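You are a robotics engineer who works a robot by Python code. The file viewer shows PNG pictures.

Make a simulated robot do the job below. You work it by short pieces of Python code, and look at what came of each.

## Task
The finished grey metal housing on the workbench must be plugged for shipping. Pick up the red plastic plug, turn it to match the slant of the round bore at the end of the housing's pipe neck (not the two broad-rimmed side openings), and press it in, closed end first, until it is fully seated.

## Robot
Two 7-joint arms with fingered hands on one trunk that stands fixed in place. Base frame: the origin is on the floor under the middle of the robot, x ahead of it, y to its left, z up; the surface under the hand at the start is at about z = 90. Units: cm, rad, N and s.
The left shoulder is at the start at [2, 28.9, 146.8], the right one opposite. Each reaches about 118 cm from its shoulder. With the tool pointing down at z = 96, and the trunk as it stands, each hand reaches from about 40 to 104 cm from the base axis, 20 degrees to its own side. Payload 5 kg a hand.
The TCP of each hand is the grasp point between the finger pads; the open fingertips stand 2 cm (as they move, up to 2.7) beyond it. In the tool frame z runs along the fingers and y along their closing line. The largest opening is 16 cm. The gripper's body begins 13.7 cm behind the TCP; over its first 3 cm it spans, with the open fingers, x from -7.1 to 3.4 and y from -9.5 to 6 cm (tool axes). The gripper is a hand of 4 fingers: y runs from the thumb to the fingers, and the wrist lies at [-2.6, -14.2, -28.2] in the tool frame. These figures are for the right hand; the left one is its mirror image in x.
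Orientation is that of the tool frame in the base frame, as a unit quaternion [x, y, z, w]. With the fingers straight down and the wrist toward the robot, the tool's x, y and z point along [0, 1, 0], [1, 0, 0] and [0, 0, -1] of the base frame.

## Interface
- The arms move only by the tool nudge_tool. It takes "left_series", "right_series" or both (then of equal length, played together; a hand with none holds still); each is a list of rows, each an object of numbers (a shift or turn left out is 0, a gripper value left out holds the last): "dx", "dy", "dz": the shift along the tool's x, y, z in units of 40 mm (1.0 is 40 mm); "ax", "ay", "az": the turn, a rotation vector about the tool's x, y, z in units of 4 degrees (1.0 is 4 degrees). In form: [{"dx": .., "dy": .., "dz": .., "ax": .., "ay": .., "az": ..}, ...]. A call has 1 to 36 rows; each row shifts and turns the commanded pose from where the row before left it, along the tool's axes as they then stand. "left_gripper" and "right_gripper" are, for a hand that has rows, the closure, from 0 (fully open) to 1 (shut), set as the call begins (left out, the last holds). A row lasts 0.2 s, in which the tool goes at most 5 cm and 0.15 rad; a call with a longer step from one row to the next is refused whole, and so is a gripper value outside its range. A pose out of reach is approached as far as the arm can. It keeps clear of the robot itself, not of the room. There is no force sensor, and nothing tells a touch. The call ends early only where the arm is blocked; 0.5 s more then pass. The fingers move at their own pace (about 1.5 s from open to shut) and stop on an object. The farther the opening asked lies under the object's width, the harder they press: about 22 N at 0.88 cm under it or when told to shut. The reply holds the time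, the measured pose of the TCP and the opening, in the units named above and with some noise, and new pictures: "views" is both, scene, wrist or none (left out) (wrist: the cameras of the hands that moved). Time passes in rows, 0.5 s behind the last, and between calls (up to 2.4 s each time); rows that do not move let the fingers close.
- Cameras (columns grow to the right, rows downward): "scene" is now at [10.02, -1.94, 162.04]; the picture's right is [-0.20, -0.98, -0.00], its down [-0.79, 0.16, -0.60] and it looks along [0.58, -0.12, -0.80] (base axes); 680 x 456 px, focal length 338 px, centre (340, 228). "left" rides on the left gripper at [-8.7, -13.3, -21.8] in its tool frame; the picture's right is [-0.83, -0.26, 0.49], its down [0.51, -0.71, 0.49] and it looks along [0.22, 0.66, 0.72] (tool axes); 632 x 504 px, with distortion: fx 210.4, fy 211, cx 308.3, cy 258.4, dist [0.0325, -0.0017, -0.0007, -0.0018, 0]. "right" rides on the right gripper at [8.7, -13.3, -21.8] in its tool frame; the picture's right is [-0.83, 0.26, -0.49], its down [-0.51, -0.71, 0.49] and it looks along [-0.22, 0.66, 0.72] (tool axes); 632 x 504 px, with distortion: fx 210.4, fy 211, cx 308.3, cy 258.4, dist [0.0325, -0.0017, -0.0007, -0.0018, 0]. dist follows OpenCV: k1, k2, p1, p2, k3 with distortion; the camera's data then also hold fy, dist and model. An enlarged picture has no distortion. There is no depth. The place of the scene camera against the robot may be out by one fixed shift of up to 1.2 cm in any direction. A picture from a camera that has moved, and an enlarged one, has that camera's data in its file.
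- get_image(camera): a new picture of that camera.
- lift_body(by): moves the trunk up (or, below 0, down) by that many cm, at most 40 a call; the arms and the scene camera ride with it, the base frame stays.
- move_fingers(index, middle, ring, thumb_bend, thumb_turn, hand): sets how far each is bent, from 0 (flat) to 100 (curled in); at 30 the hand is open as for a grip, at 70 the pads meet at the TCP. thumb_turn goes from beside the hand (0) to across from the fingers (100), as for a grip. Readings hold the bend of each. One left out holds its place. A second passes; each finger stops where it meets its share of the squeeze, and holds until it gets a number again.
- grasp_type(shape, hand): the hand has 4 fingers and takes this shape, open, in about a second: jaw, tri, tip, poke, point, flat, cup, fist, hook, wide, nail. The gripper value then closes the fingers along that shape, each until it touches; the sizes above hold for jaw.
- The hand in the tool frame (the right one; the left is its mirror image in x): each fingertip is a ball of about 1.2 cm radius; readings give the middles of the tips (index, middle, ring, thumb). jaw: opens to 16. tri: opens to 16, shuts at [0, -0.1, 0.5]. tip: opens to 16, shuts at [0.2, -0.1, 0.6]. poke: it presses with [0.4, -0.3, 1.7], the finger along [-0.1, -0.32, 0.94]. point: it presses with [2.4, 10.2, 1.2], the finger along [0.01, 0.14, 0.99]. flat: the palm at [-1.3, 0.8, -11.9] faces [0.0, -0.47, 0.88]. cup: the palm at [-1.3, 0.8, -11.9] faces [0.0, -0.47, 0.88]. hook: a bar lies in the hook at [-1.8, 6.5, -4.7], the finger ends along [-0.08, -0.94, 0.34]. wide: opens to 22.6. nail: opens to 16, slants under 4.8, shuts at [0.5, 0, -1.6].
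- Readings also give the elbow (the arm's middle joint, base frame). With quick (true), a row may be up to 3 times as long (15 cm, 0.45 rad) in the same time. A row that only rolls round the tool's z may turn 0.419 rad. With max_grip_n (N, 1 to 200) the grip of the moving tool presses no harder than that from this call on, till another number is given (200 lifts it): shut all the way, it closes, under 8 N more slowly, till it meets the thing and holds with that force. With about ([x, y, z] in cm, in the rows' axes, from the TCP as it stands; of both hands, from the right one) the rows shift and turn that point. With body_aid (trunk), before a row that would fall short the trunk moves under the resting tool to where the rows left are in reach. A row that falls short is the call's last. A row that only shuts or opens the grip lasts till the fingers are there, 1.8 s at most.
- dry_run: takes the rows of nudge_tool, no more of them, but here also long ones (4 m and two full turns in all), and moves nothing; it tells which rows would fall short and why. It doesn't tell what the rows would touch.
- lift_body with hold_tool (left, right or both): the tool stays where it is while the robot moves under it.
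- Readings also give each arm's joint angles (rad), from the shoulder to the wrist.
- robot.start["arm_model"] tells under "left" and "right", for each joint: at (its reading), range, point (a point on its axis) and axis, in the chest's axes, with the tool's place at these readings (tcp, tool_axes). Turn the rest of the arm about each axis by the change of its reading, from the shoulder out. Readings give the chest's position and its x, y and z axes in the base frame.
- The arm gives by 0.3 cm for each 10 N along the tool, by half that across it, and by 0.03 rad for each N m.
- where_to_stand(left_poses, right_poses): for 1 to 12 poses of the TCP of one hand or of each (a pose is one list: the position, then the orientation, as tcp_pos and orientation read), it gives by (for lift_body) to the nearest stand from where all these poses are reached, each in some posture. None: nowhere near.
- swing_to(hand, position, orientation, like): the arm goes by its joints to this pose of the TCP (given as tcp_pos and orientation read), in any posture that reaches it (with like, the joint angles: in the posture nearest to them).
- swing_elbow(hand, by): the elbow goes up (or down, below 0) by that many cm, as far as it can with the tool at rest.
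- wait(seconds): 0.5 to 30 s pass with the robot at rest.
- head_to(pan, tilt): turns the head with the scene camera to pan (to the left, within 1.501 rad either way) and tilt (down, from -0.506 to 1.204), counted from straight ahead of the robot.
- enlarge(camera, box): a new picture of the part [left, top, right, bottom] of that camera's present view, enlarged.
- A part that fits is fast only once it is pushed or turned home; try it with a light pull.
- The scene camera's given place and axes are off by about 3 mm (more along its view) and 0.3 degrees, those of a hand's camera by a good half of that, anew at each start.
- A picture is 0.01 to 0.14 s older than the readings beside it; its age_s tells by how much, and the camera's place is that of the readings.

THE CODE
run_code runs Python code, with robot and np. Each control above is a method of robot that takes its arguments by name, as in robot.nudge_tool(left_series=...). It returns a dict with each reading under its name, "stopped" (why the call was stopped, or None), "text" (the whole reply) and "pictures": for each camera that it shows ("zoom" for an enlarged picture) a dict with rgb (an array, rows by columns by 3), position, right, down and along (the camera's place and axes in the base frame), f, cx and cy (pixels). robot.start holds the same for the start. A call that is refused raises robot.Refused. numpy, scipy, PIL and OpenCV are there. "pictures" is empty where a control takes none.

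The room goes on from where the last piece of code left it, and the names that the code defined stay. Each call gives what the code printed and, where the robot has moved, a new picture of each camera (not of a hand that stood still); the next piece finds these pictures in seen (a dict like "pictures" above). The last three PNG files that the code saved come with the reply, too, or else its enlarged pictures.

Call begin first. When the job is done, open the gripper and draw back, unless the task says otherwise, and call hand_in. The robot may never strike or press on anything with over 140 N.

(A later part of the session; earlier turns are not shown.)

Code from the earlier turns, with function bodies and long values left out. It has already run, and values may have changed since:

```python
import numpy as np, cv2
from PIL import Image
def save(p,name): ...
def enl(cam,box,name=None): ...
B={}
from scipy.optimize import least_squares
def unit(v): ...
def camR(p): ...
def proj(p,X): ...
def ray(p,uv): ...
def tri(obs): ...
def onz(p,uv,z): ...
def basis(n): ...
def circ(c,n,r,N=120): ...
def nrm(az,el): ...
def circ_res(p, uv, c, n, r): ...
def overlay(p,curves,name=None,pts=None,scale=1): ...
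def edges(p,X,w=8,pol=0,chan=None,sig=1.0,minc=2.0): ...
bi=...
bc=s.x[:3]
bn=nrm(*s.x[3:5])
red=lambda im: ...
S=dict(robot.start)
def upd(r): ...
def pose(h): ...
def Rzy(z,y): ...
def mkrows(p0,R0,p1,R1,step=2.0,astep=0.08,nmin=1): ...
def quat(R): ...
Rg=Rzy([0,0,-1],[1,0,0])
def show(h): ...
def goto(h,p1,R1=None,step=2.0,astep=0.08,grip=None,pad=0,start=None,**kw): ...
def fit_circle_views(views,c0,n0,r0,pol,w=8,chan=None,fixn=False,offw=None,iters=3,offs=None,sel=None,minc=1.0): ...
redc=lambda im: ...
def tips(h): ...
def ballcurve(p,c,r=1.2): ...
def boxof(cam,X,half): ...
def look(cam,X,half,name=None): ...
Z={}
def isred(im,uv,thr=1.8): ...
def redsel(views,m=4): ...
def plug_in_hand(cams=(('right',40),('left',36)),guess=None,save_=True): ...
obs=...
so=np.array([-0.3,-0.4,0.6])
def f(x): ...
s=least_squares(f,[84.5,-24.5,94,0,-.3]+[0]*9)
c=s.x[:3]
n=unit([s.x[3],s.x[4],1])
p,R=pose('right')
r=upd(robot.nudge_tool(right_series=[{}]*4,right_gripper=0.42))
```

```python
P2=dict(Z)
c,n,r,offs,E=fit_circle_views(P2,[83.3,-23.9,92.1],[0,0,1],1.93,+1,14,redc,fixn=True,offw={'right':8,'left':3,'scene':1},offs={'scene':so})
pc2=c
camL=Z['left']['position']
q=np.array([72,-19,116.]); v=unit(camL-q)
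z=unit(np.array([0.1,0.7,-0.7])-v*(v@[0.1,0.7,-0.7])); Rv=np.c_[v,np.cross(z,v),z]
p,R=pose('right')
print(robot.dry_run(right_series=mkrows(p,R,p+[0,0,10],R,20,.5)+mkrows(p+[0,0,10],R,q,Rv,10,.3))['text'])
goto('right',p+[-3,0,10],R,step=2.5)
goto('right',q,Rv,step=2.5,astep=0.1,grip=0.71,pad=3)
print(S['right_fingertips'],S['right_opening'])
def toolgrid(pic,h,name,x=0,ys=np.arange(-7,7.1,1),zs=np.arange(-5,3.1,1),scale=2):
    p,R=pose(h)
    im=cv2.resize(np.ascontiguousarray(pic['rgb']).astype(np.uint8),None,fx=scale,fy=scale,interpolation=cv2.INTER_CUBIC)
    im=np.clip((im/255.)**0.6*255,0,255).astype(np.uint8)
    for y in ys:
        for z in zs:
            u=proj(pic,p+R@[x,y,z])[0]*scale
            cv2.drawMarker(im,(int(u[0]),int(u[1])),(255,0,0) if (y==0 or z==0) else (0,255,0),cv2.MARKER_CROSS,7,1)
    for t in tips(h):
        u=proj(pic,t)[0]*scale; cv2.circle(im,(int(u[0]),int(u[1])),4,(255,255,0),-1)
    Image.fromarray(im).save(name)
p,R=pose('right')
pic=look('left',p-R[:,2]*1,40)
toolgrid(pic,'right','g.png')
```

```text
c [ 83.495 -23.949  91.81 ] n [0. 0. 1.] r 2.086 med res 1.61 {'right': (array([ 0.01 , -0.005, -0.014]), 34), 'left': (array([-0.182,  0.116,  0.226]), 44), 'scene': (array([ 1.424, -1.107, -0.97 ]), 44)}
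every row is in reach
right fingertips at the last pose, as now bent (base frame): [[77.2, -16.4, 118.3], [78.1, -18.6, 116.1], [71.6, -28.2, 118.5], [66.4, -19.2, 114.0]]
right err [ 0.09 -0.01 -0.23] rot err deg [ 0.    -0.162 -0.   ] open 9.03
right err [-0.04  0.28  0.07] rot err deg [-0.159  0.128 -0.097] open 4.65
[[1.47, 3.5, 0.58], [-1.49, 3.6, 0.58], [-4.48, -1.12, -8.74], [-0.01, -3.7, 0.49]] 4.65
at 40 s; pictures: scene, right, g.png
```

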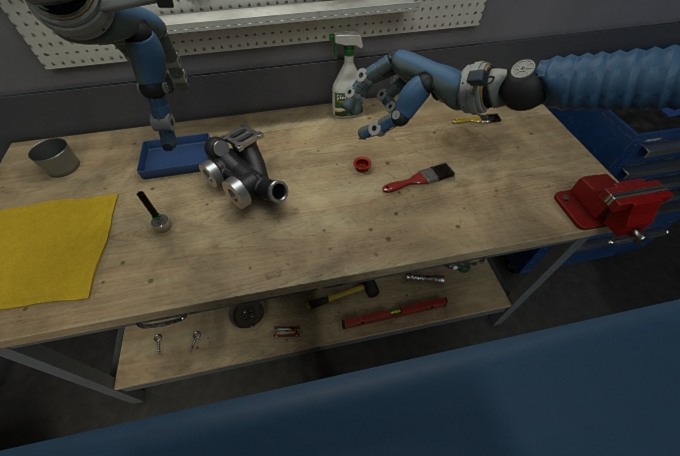

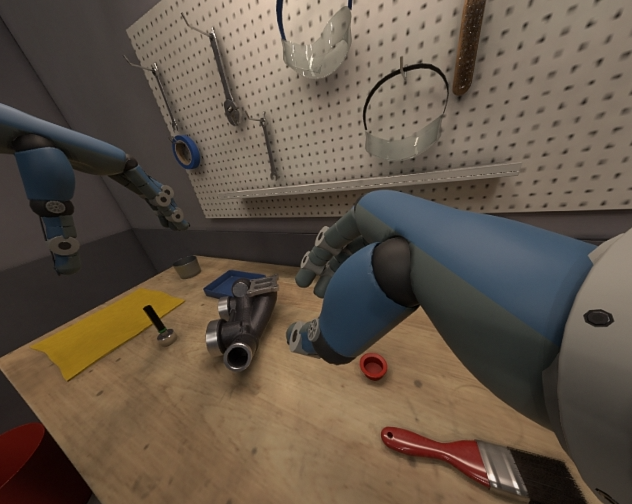

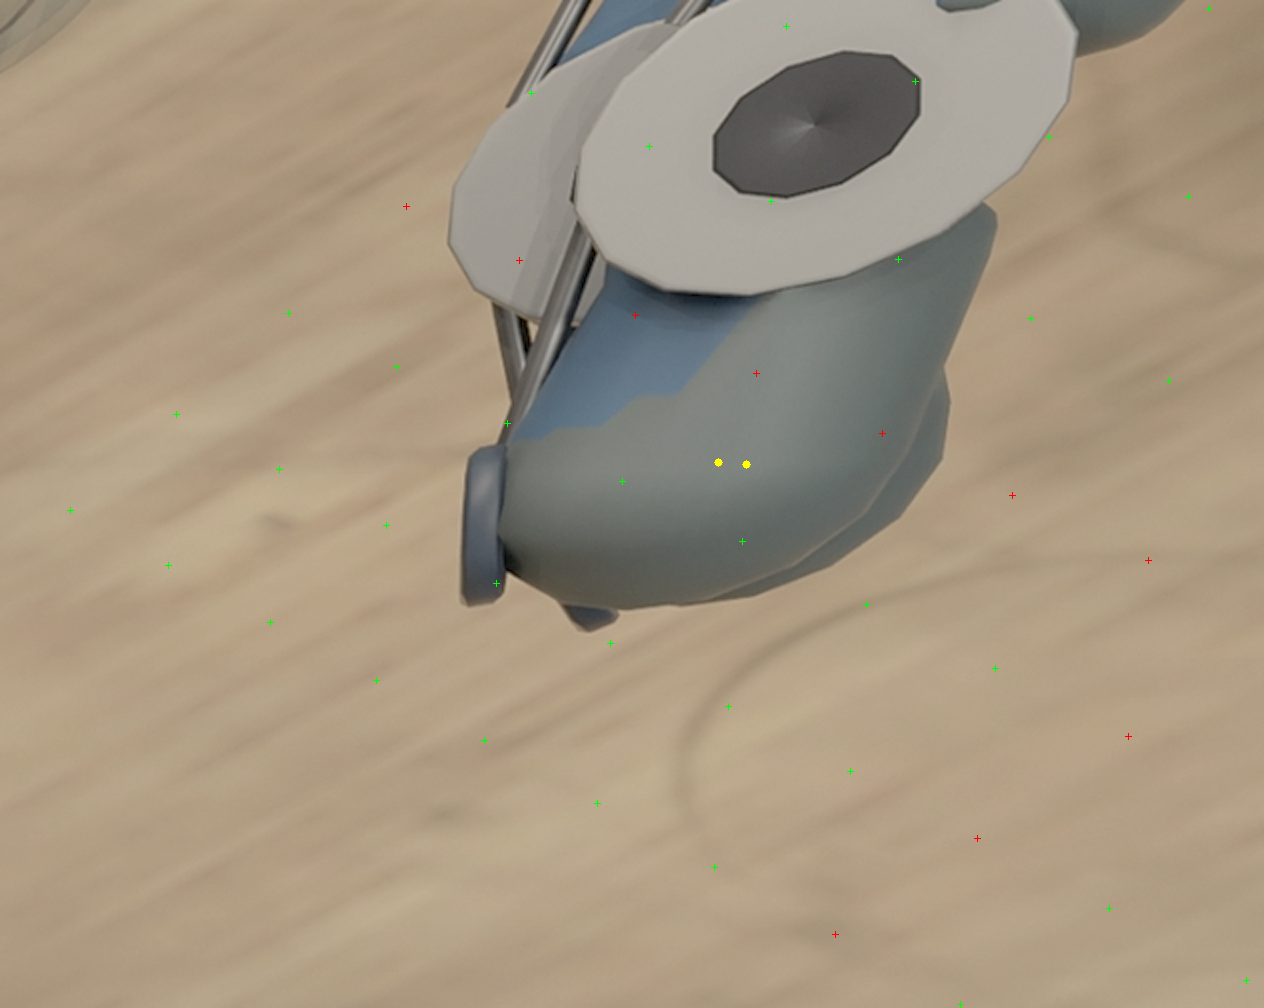

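```python
B['r2']=look('right',bc,22,'b_r2.png')
q=np.array([76,-11,115.]); v=unit(camL-q)
z0=np.array([0.25,0.7,-0.6]); z=unit(z0-v*(v@z0)); Rv=np.c_[v,np.cross(z,v),z]
goto('right',q,Rv,step=2.,astep=0.08,pad=3)
B['r3']=look('right',bc,26)
def rectify(pic,o,a,b,ar,br,ppc=70,gamma=0.6):
    A,Bb=np.meshgrid(np.arange(ar[0],ar[1],1/ppc),np.arange(br[0],br[1],1/ppc))
    X=o+A.reshape(-1,1)*a+Bb.reshape(-1,1)*b
    u=proj(pic,X).astype(np.float32).reshape(A.shape+(2,))
    im=cv2.remap(np.ascontiguousarray(pic['rgb']).astype(np.uint8),u[...,0],u[...,1],cv2.INTER_CUBIC)
    im=np.clip((im/255.)**gamma*255,0,255).astype(np.uint8)
    for y in range(int(np.ceil(ar[0])),int(ar[1])+1):
        for z in range(int(np.ceil(br[0])),int(br[1])+1):
            cv2.drawMarker(im,(int((y-ar[0])*ppc),int((z-br[0])*ppc)),(255,0,0) if (y==0 or z==0) else (0,255,0),cv2.MARKER_CROSS,7,1)
    return im
def profile(name):
    p,R=pose('right')
    pic=look('left',p-R[:,2]*1,52)
    im=rectify(pic,p,R[:,1],R[:,2],(-7.5,7.5),(-5,3),80)
    for t in S['right_fingertips']:
        cv2.circle(im,(int((t[1]+7.5)*80),int((t[2]+5)*80)),4,(255,255,0),-1)
    Image.fromarray(im).save(name)
profile('g.png');print(S['right_fingertips'])
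```

```text
right err [ 0.19 -0.11  0.14] rot err deg [ 0.117 -0.054 -0.136] open 4.66
[[1.47, 3.5, 0.58], [-1.49, 3.6, 0.58], [-4.48, -1.12, -8.74], [-0.01, -3.7, 0.49]]
at 42 s; pictures: scene, right, b_r2.png, g.png
```

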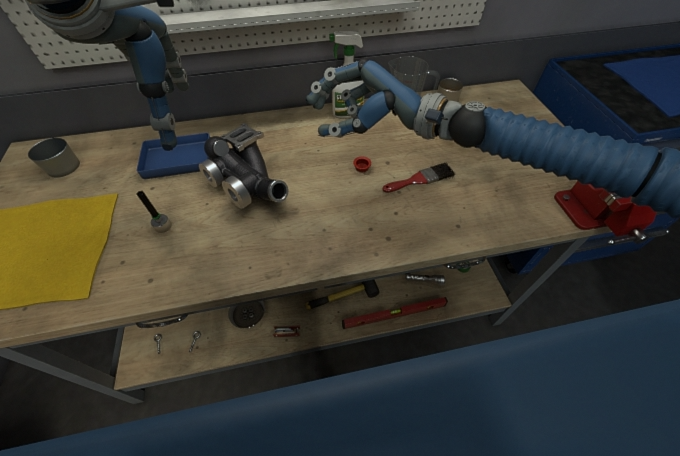

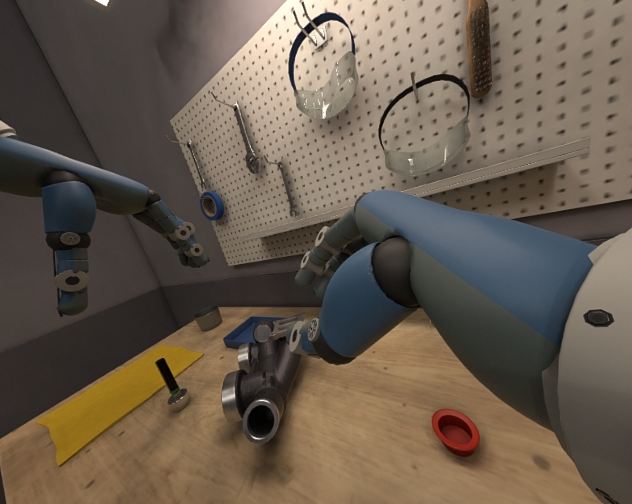

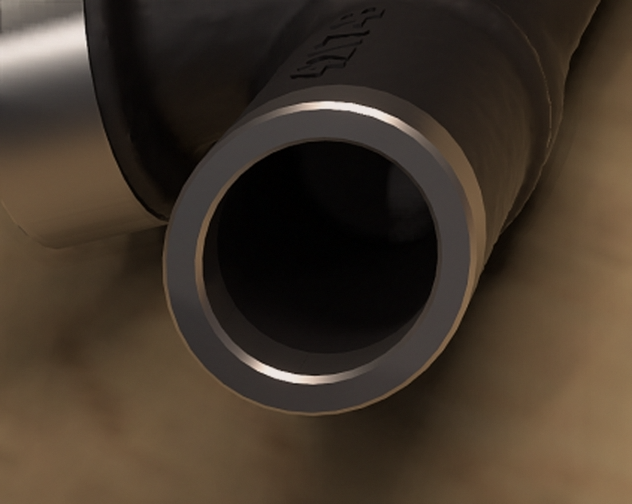

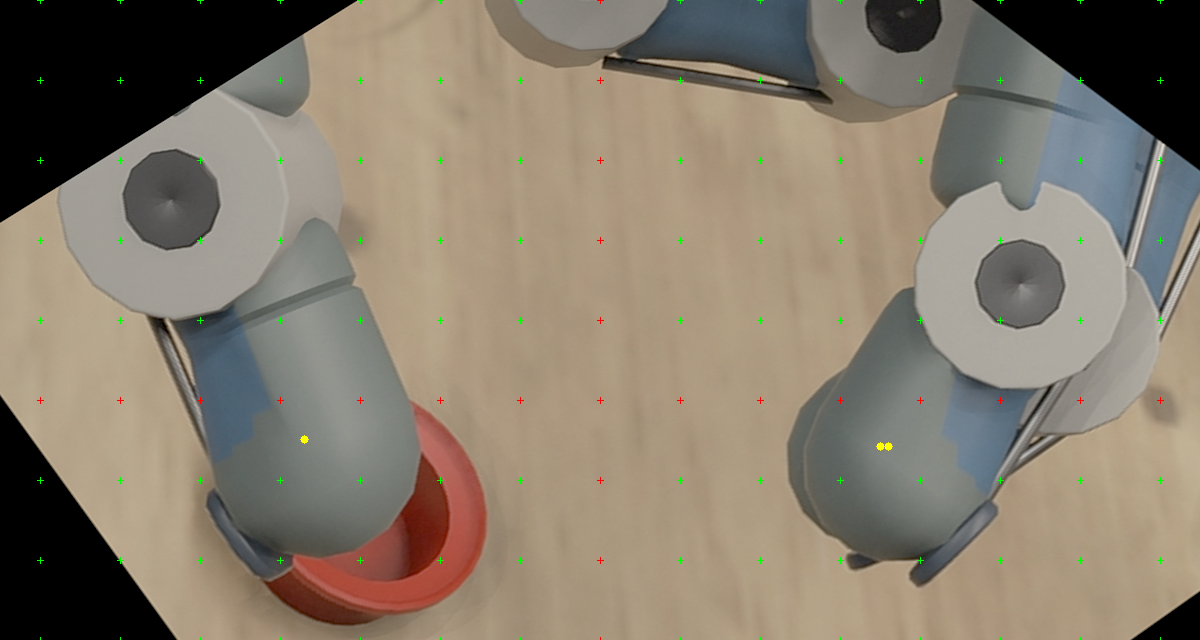

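```python
X,res=tri([(P2['right'],(292,252)),(P2['left'],(302,260))]);print(X,res)
def init_offs(views,uvs,X):
    o={}
    for k in views:
        d_=ray(views[k],uvs[k])[0]; w=X-views[k]['position']; o[k]=-(w-d_*(w@d_))
    return o
P2['r4']=look('right',[83.3,-24,92],36)
p_=P2['r4']; m=(p_['rgb'][...,0].astype(float)>1.9*p_['rgb'][...,1]+5); ys,xs=np.nonzero(m); print(xs.mean(),ys.mean(),proj(p_,X))
uv={'right':(292,252),'left':(302,260),'scene':(340,210),'r4':proj(p_,X+[0,0,.15])[0]}
c,n,r,offs,E=fit_circle_views(P2,X,[0,0,1],1.93,+1,9,redc,fixn=True,offw={'right':8,'left':3,'scene':1,'r4':8},offs=init_offs(P2,uv,X))
overlay(p_,[circ(c+offs['r4'],n,r),circ(c+offs['r4']+.2*n,n,2.68),circ(c+offs['r4']-.1*n,n,2.68),circ(c+offs['r4']-1.95*n,n,2.0)],'o.png',pts=E['r4'],scale=2)
pc2=c
goto('right',[pc2[0],pc2[1]-2,108],Rg,step=2.5,astep=0.1,grip=0.5)
goto('right',[pc2[0],pc2[1],97],Rg,step=1.5,pad=2)
```

```text
[ 83.257 -23.484  91.667] [[ 0.111  0.016  0.04 ]
 [-0.111 -0.016 -0.04 ]]
302.07095718145916 272.5725420910414 [[289.155 261.167]]
c [ 83.103 -23.494  92.087] n [0. 0. 1.] r 1.932 med res 0.02 {'right': (array([-0.069,  0.066,  0.018]), 90), 'left': (array([ 0.3  ,  0.053, -0.345]), 90), 'scene': (array([-0.625, -0.103,  0.882]), 90), 'r4': (array([ 0.039, -0.079,  0.001]), 90)}
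right err [-0.123  0.044 -0.02 ] rot err deg [0.324 0.    0.162] open 7.77
right err [0.187 0.074 0.12 ] rot err deg [-0.081 -0.081  0.081] open 7.77
at 49 s; pictures: scene, right, o.png
```

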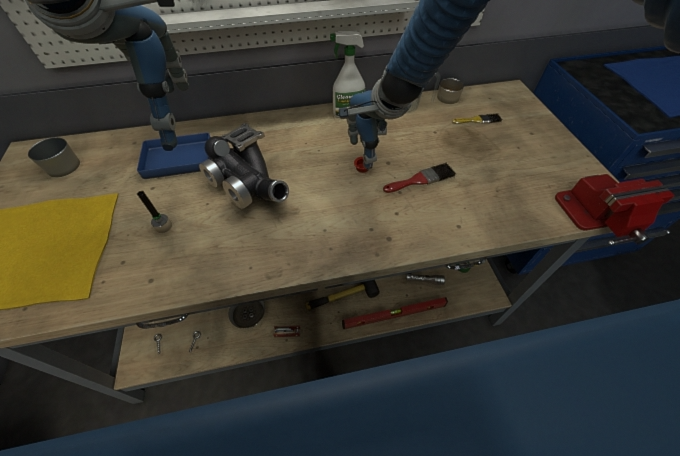

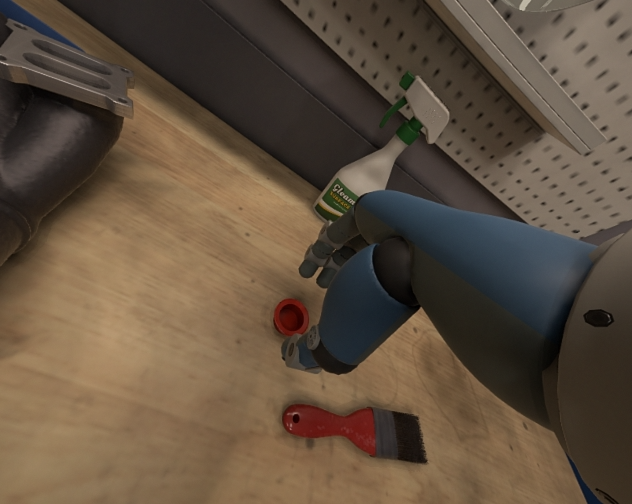

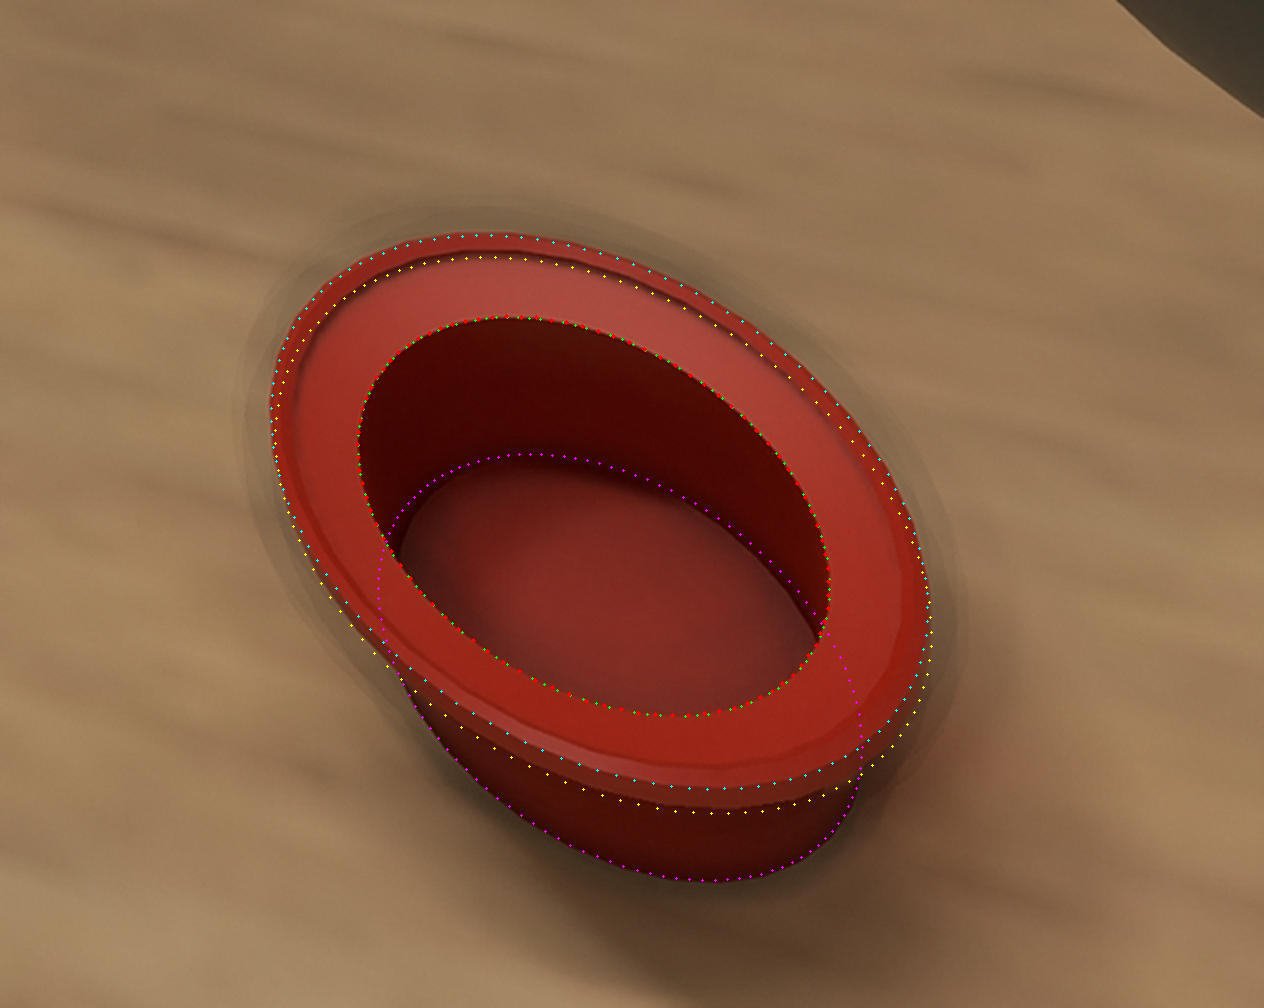

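```python
goto('right',[pc2[0]+.1,pc2[1],93.3],Rg,step=0.8,pad=2,grip=0.58)
goto('right',[pc2[0]+.1,pc2[1],92.5],Rg,step=0.3,pad=2)
show('right')
for i in range(3):
    r=upd(robot.nudge_tool(right_series=[{}]*3,right_gripper=1.0,max_grip_n=4))
    print(S['t'],S['right_opening'],S['right_fingertips'],S['right_tcp_pos'])
T=tips('right')
for cam,half in (('right',36),('left',30)):
    p=look(cam,pc2,half,'z_%s.png'%cam);Z[cam]=p
```

```text
right err [-0.013 -0.206 -0.08 ] rot err deg [-0.243 -0.081  0.   ] open 6.72
right err [-0.123 -0.046  0.08 ] rot err deg [-0.081 -0.081  0.081] open 6.72
right pos [ 83.08 -23.54  92.58] z [ 0.001 -0.001 -1.   ] y [1.    0.001 0.001] open 6.72 t 51.7
53.7 4.43 [[1.58, 3.3, 0.73], [-1.51, 3.4, 0.56], [-4.5, -0.95, -9.68], [-0.03, -3.75, 0.45]] [83.08, -23.53, 92.58]
54.4 4.45 [[1.58, 3.3, 0.73], [-1.51, 3.4, 0.56], [-4.48, -0.89, -9.72], [-0.03, -3.75, 0.45]] [83.08, -23.54, 92.58]
55.1 4.45 [[1.58, 3.3, 0.73], [-1.51, 3.4, 0.56], [-4.48, -0.89, -9.72], [-0.03, -3.75, 0.45]] [83.08, -23.54, 92.58]
at 55 s; pictures: scene, right, z_right.png, z_left.png
```

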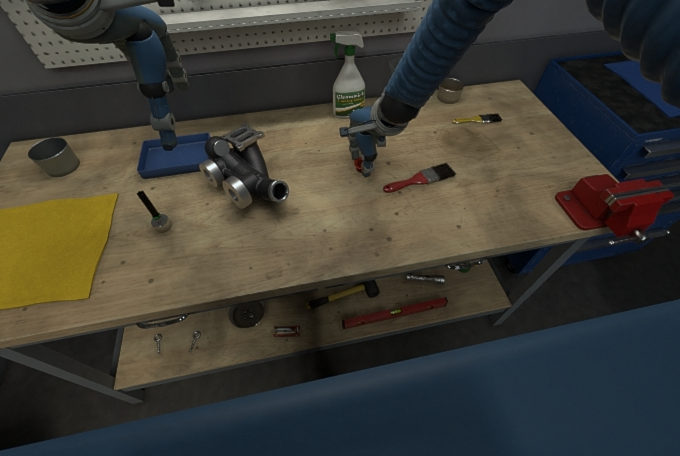

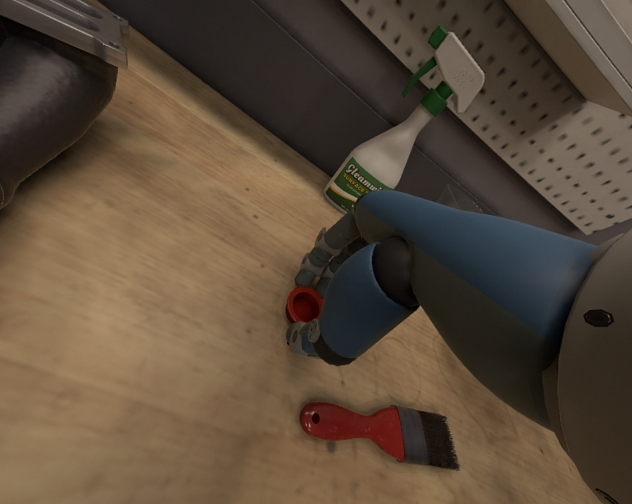

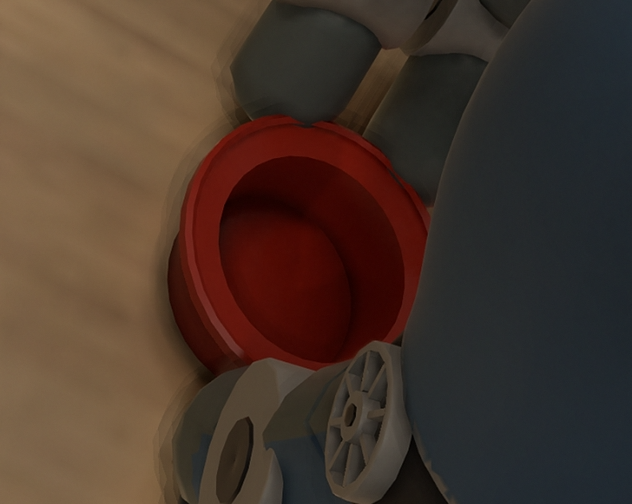

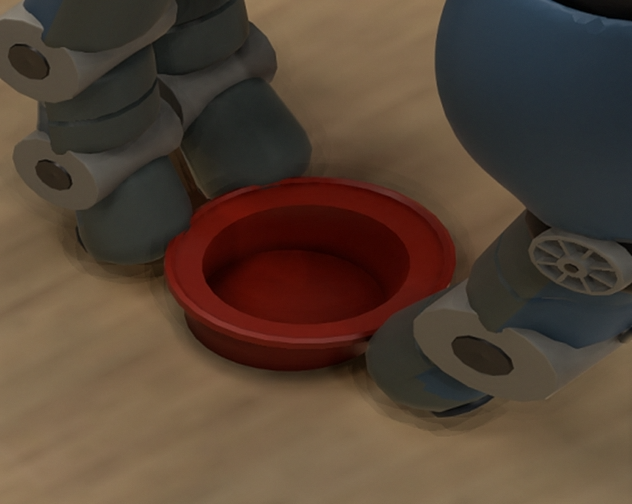

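```python
BOX=[270,277,340,333]
def inhand_mono(guess,name=None,rfix=1.932,quiet=False):
    p,R=pose('right'); pic=enl('right',BOX)
    # work in tool frame with nominal camera mount (free of reading noise)
    pt=dict(pic); 
    pt['position']=CAMT['position']; pt['right'],pt['down'],pt['along']=CAMT['right'],CAMT['down'],CAMT['along']
    c,n=np.array(guess[0],float),unit(guess[1])
    for it,w in enumerate((12,6,3)):
        e,i=edges(pt,circ(c,n,rfix,120),w,+1,redc,minc=0.8)
        e=e[redsel({'a':pt})('a',e)]
        a,b=basis(n)
        s=least_squares(lambda x: np.r_[circ_res(pt,e,x[:3],unit(n+x[3]*a+x[4]*b),rfix),x[3:5]*.1],np.r_[c,0,0],loss='soft_l1',f_scale=.5,x_scale=.1)
        c=s.x[:3];n=unit(n+s.x[3]*a+s.x[4]*b)
    if name: overlay(pt,[circ(c,n,rfix),circ(c+.2*n,n,2.68),circ(c-1.95*n,n,2.0)],name,pts=e)
    if not quiet: print('t',S['t'],'open',S['right_opening'],'c',c,'n',n,'N',len(e),'res %.2f'%np.median(np.abs(s.fun)))
    return c,n
# camera mount in tool frame, from one reading
p,R=pose('right');pic=enl('right',BOX)
CAMT={'position':R.T@(pic['position']-p),**{k:R.T@pic[k] for k in('right','down','along')}};print(CAMT)
g=inhand_mono(([0,-.1,.5],[0,0,-1]),'o0.png')
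goto('right',p+[0,0,0.8],R,step=0.3)
g=inhand_mono(g)
for i in range(4):
    upd(robot.wait(seconds=1.5)); g=inhand_mono(g,'o1.png')
    if S['right_opening']<4.2: break
print(S['right_fingertips'])
```

```text
{'position': array([  8.718, -13.217, -21.901]), 'right': array([-0.834,  0.259, -0.487]), 'down': array([-0.506, -0.709,  0.491]), 'along': array([-0.218,  0.656,  0.723])}
t 55.1 open 4.45 c [ 0.085 -0.146  0.364] n [-0.008  0.017 -1.   ] N 107 res 0.24
right err [-0.02  0.17  0.04] rot err deg [0. 0. 0.] open 4.45
t 56.1 open 4.45 c [ 0.087 -0.15   0.363] n [-0.013  0.019 -1.   ] N 107 res 0.21
t 57.6 open 4.45 c [ 0.088 -0.151  0.36 ] n [-0.013  0.018 -1.   ] N 107 res 0.20
t 59.1 open 4.45 c [ 0.085 -0.146  0.369] n [-0.013  0.018 -1.   ] N 107 res 0.21
t 60.6 open 4.45 c [ 0.087 -0.149  0.364] n [-0.013  0.018 -1.   ] N 107 res 0.22
t 62.1 open 4.45 c [ 0.086 -0.146  0.368] n [-0.013  0.018 -1.   ] N 107 res 0.23
[[1.58, 3.3, 0.73], [-1.51, 3.4, 0.56], [-4.48, -0.89, -9.72], [-0.03, -3.75, 0.45]]
at 62 s; pictures: scene, right, o0.png, o1.png
```

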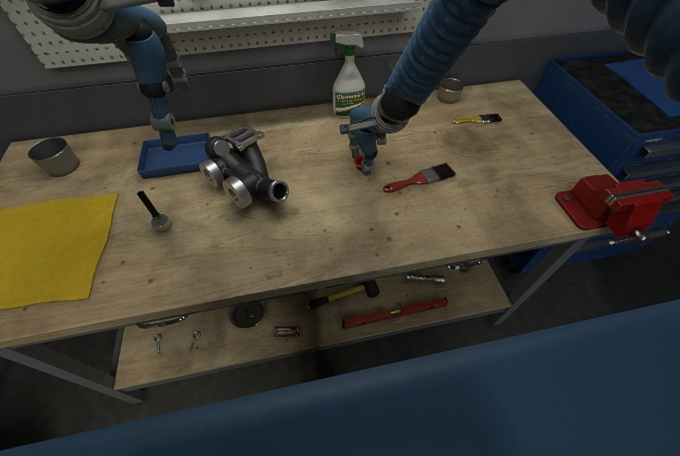

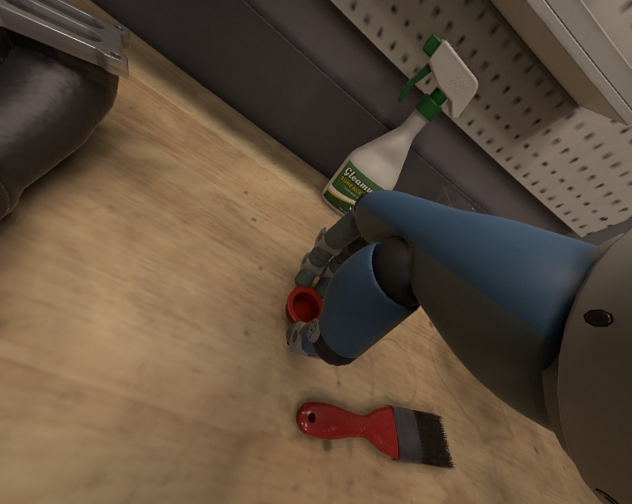

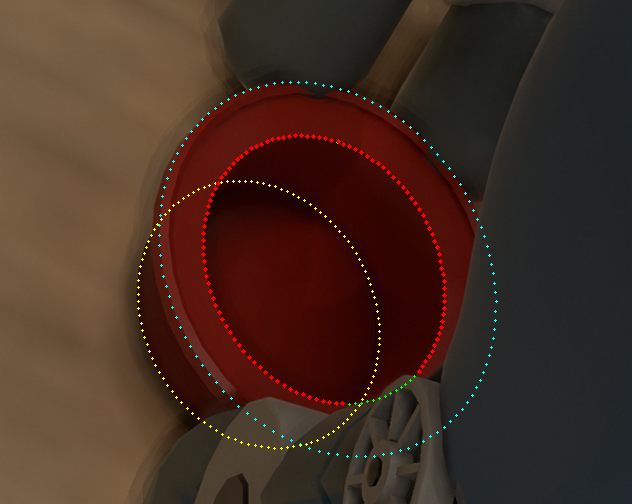

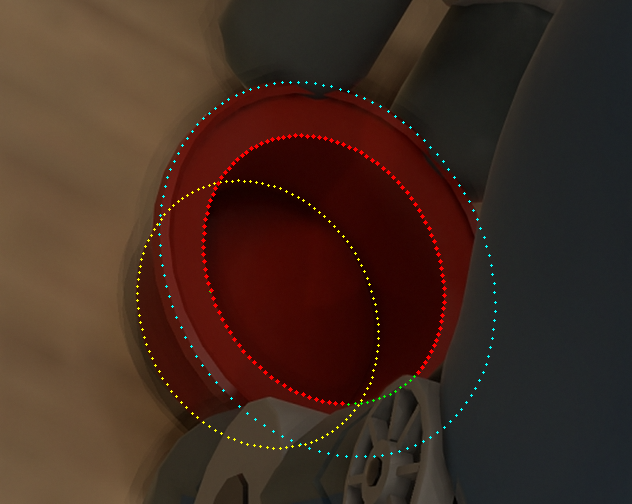

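```python
gp=g
overlay(B['r3'],[circ(bc,bn,2.2),circ(bc,bn,2.82)],'o_r3.png',scale=2)
overlay(B['r2'],[circ(bc,bn,2.2),circ(bc,bn,2.82)],'o_r2.png',scale=2)
```

```text
at 62 s; pictures: o_r3.png, o_r2.png
```

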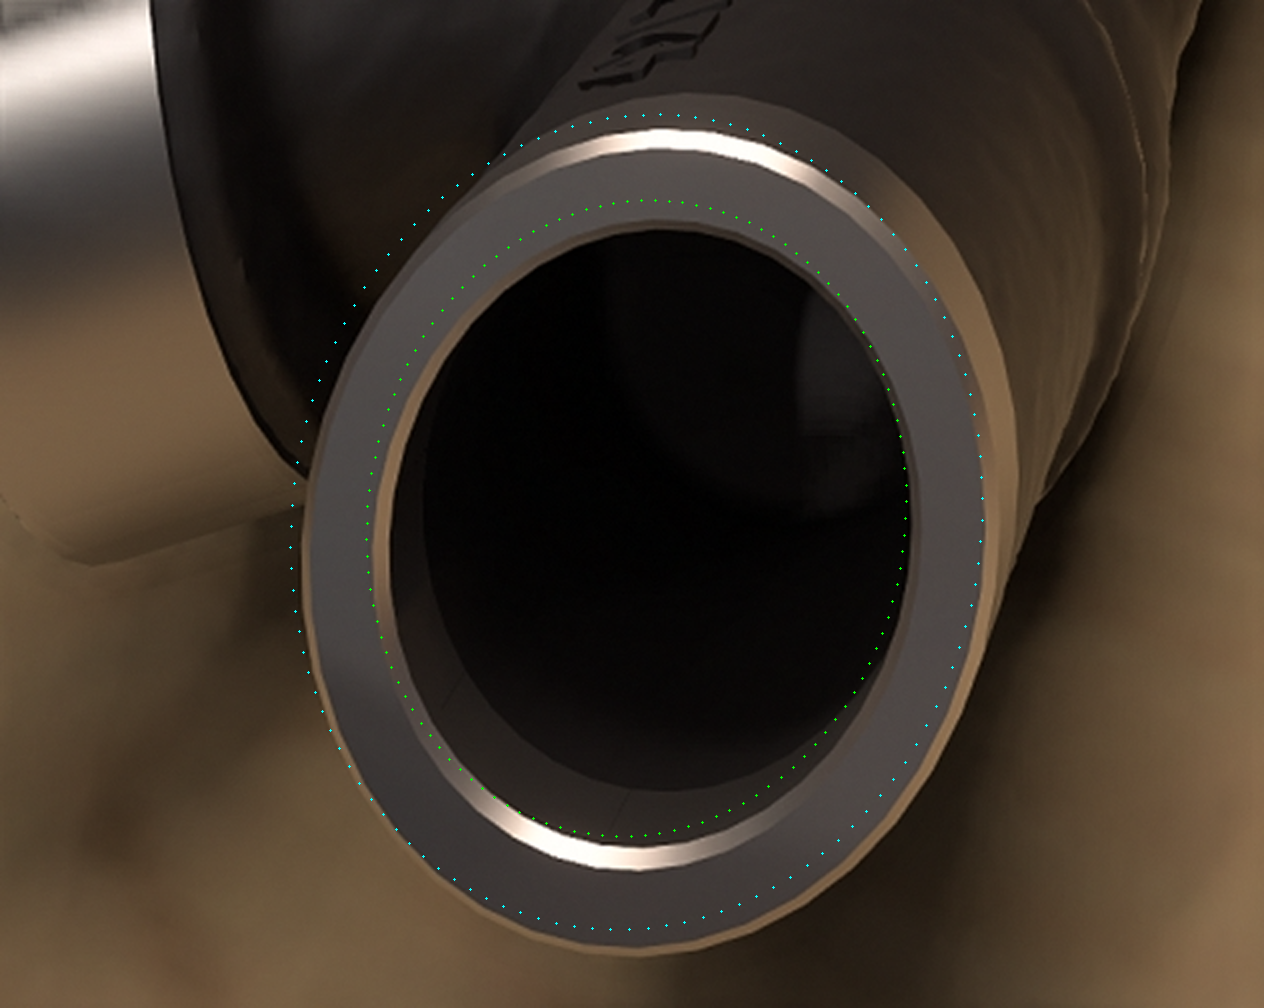

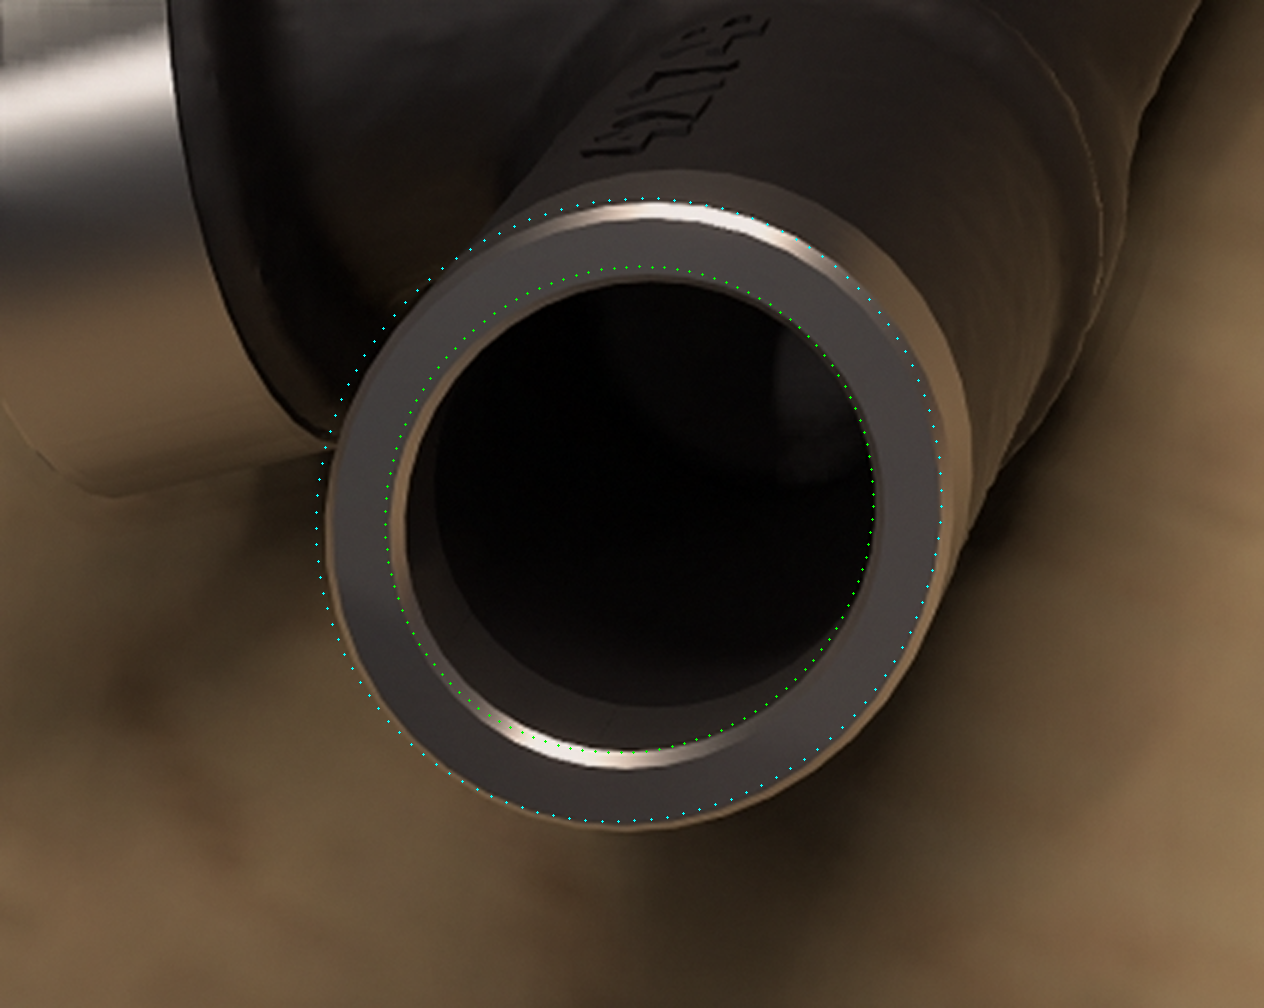

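```python
# ring model: list of (radius, depth)
def ring_list(m):
    r1,r2,h,D=m
    return [(r1,0),(r2,0),(r1-h,h),(r2+h,h),(r1-h,D),(r2+h,D)]
def ring_vis(k,X,c,n,m,cam):
    r1,r2,h,D=m
    v=cam-X; v/=np.linalg.norm(v,axis=1,keepdims=True)
    rad=X-c; rad-=np.outer(rad@n,n); rad/=np.linalg.norm(rad,axis=1,keepdims=True)
    vr=(v*rad).sum(1); vn=v@n
    if k in (0,1): return np.ones(len(X),bool)
    if k==2: return (vn-vr)>0.25
    if k==3: return (vn+vr)>0.25
    if k==4:
        t=(D-h)/vn; Y=X+v*t[:,None]-c; Y-=np.outer(Y@n,n)
        return (np.linalg.norm(Y,axis=1)<r1-h-0.25)&(vr<-0.15)
    if k==5: return vr>0.25
def fit_bore(views,c,n,m,offs,offw,ws=(5,3,2,2),fixm=False,fixn=False,mask=None,minc=1.2,use=range(6)):
    keys=list(views);offs={k:offs.get(k,np.zeros(3)).copy() for k in keys}; m=np.array(m,float)
    for w in ws:
        E=[]
        for k in keys:
            for j,(r,dp) in enumerate(ring_list(m)):
                if j not in use: continue
                X=circ(c+offs[k]-dp*n,n,r,72)
                vis=ring_vis(j,X,c+offs[k],n,m,views[k]['position'])
                e,i=edges(views[k],X,w,0,minc=minc)
                if len(e):
                    e=e[vis[i]]
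                    if mask is not None and len(e): e=e[mask(k,e)]
                    if len(e): E.append((k,j,e))
        a,b=basis(n)
        def f(x):
            nn=n if fixn else unit(n+x[3]*a+x[4]*b); mm=m if fixm else x[5:9]; L=ring_list(mm)
            o={k:x[9+3*i:12+3*i] for i,k in enumerate(keys)}
            return np.concatenate([circ_res(views[k],e,x[:3]+o[k]-L[j][1]*nn,nn,L[j][0]) for k,j,e in E]+[o[k]*offw.get(k,3) for k in keys]+[x[3:5]*.01,(x[5:9]-m)*.01])
        s=least_squares(f,np.r_[c,0,0,m,np.concatenate([offs[k] for k in keys])],loss='soft_l1',f_scale=.5,x_scale=.1,max_nfev=25)
        c=s.x[:3]; 
        if not fixn: n=unit(n+s.x[3]*a+s.x[4]*b)
        if not fixm: m=s.x[5:9]
        offs={k:s.x[9+3*i:12+3*i] for i,k in enumerate(keys)}
    print('c',c,'n',n,'az,el',np.degrees([np.arctan2(n[1],n[0]),np.arcsin(n[2])]),'m',m,'res %.2f'%np.median(np.abs(s.fun)),offs)
    return c,n,m,offs,E
def bore_curves(c,n,m,cam):
    out=[]
    for j,(r,dp) in enumerate(ring_list(m)):
        X=circ(c-dp*n,n,r,72); out.append(X[ring_vis(j,X,c,n,m,cam)])
    return [o for o in out if len(o)]
bi2=dict(bi); 
bi2['r3']=[(330,110),(187,275),(320,435),(460,260),(225,160),(425,165),(420,380),(215,380)]
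bi2['r2']=[(325,137),(195,262),(312,384),(441,250),(232,170),(408,172),(405,348),(225,347)]
def f(x):
    return np.concatenate([circ_res(B[k],np.array(v,float),x[:3]+x[6+3*i:9+3*i],nrm(x[3],x[4]),x[5]) for i,(k,v) in enumerate(bi2.items())]+[x[6:9]*1,x[9:15]*3,x[15:]*8])
s=least_squares(f,[71.8,1.7,97.3,np.radians(-141.7),np.radians(28.6),2.2]+[0]*15,loss='soft_l1');print(s.x,np.degrees(s.x[3:5]))
c,n,m,offs,E=fit_bore(B,s.x[:3],nrm(*s.x[3:5]),[s.x[5],2.75,0.12,1.3],{k:s.x[6+3*i:9+3*i] for i,k in enumerate(bi2)},{'s':1,'r':3,'l':3,'r2':8,'r3':8},ws=(4,3,2,2))
for k in ('r3','l','s'): overlay(B[k],bore_curves(c+offs[k],n,m,B[k]['position']),'o_%s.png'%k,scale=2)
```

```text
[71.572  1.303 97.599 -2.485  0.501  2.207  0.569  0.168 -0.485  0.029  0.341 -0.193  0.349  0.393 -0.238 -0.045 -0.039 -0.012 -0.003 -0.036  0.084] [-142.388   28.723]
c [71.739  1.61  97.271] n [-0.694 -0.532  0.485] az,el [-142.552   29.045] m [2.232 2.744 0.102 1.578] res 0.23 {'s': array([-0.377, -0.25 ,  0.677]), 'r': array([-0.082,  0.122,  0.033]), 'l': array([ 0.296,  0.024, -0.356]), 'r2': array([ 0.036,  0.039, -0.008]), 'r3': array([-0.045, -0.071,  0.019])}
at 62 s; pictures: o_r3.png, o_l.png, o_s.png
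```

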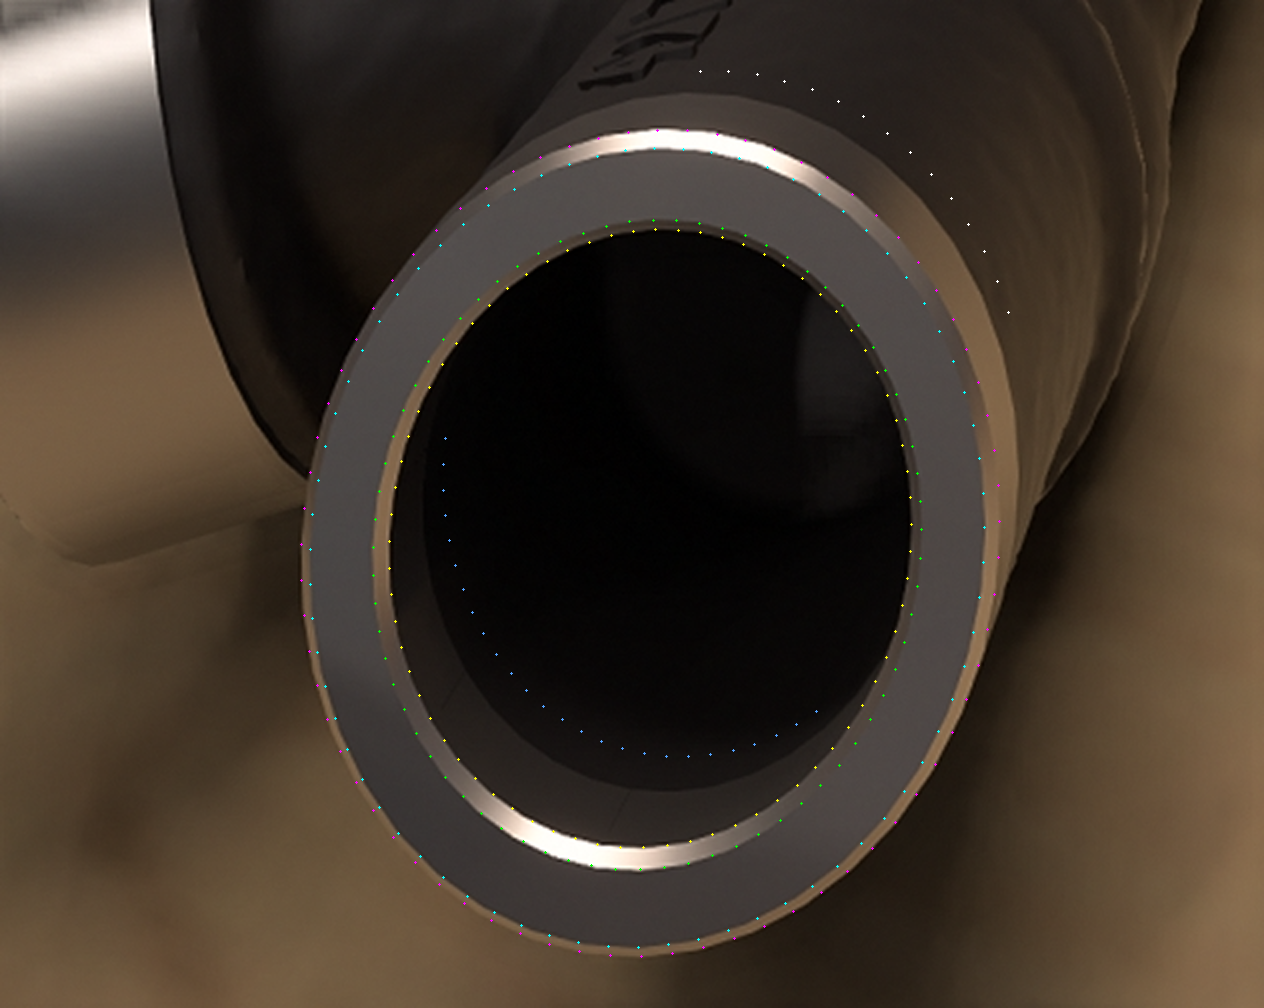

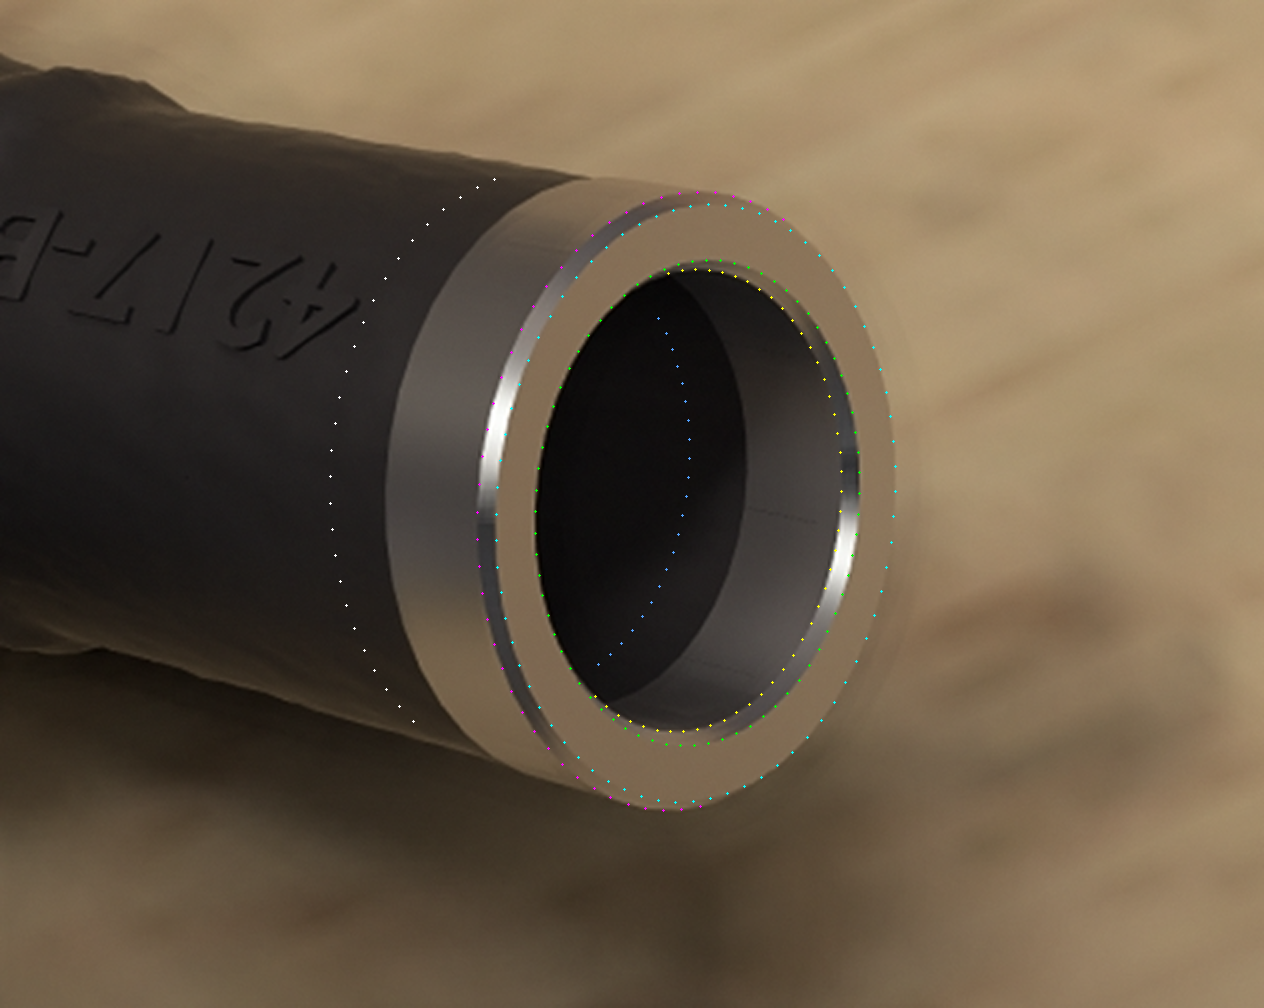

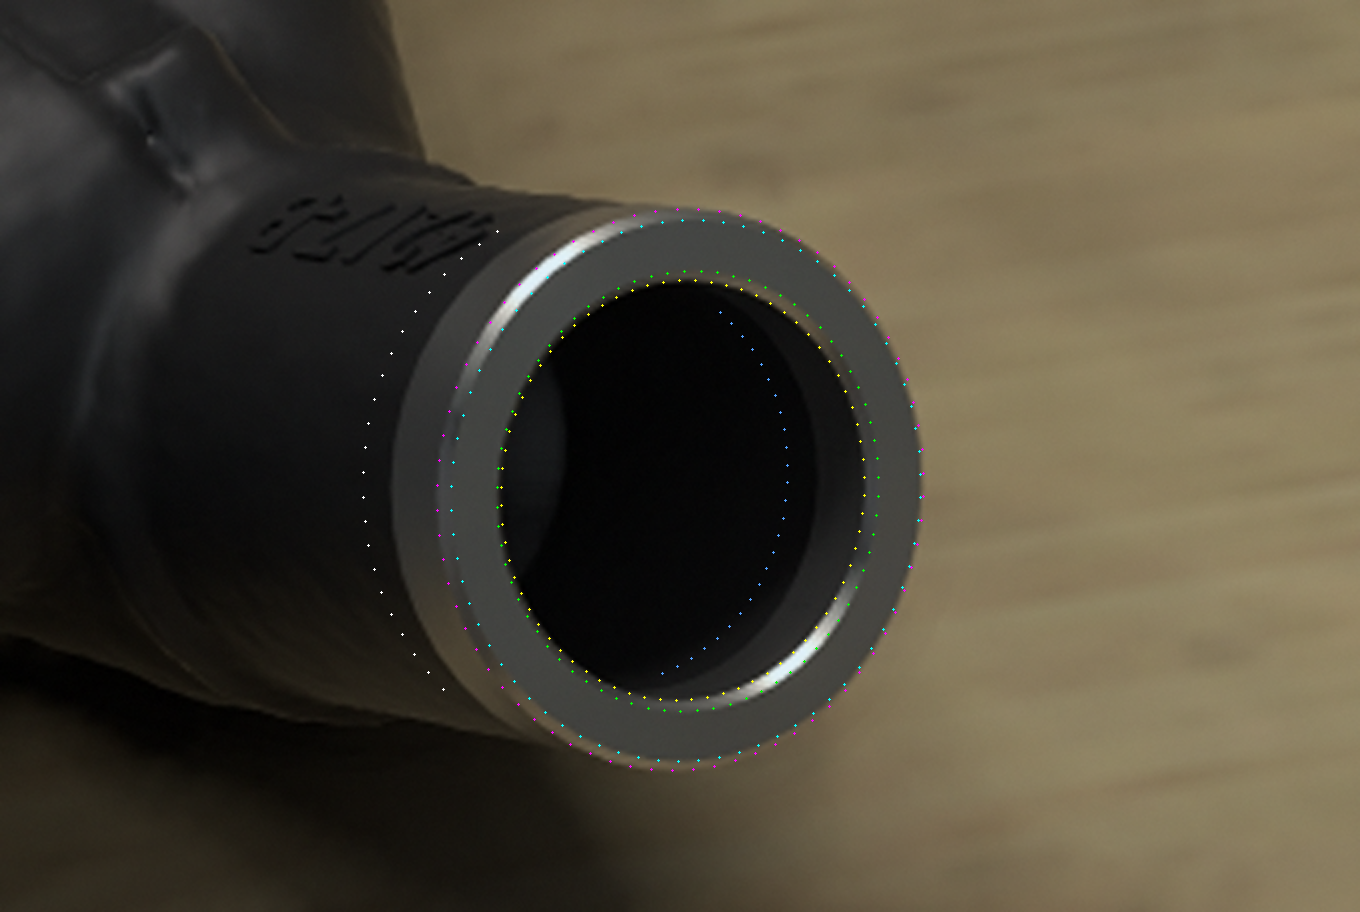

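```python
m[3]=1.0
c,n,m,offs,E=fit_bore(B,c,n,m,offs,{'s':1,'r':3,'l':3,'r2':8,'r3':8},ws=(4,2,2))
bc,bn,bm,boff=c,n,m,offs
def tool_for(cw,nw,g,yh):
    # tool pose that puts plug ref (g[0]) at cw with plug normal (g[1]) along nw
    Rp=Rzy(-np.asarray(g[1]),[0,1,0]); Rw=Rzy(-np.asarray(nw),yh)
    R=Rw@Rp.T; return cw-R@g[0],R
yh=unit(np.cross(-bn,[0,0,1.]));print(yh)
p1,R1=tool_for(bc+bn*12,bn,gp,yh);print(p1,R1)
p,R=pose('right')
pl=p+[0,0,10]
rows=mkrows(p,R,pl,R,20,.5)+mkrows(pl,R,p1,R1,5,.2)+mkrows(p1,R1,p1-bn*12,R1,3,.2)
print(robot.dry_run(right_series=rows)['text'])
goto('right',pl,R,step=1.2)
gp=inhand_mono(gp)
```

```text
c [71.738  1.61  97.272] n [-0.694 -0.532  0.486] az,el [-142.538   29.059] m [2.232 2.744 0.102 1.008] res 0.23 {'s': array([-0.393, -0.25 ,  0.692]), 'r': array([-0.081,  0.124,  0.03 ]), 'l': array([ 0.297,  0.025, -0.357]), 'r2': array([ 0.037,  0.039, -0.008]), 'r3': array([-0.046, -0.072,  0.019])}
[ 0.608 -0.794  0.   ]
[ 63.208  -5.103 103.21 ] [[ 0.395  0.596  0.7  ]
 [ 0.302 -0.803  0.513]
 [ 0.868  0.009 -0.497]]
every row is in reach
right fingertips at the last pose, as now bent (base frame): [[74.7, -0.5, 98.5], [73.5, -1.5, 95.9], [62.5, -4.3, 98.5], [69.8, 4.7, 97.3]]
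right err [ 0.26 -0.17  0.08] rot err deg [ 0.324  0.162 -0.324] open 4.45
t 64.5 open 4.45 c [ 0.087 -0.148  0.364] n [-0.013  0.019 -1.   ] N 107 res 0.24
at 64 s; pictures: scene, right, 122_zoom.png
```

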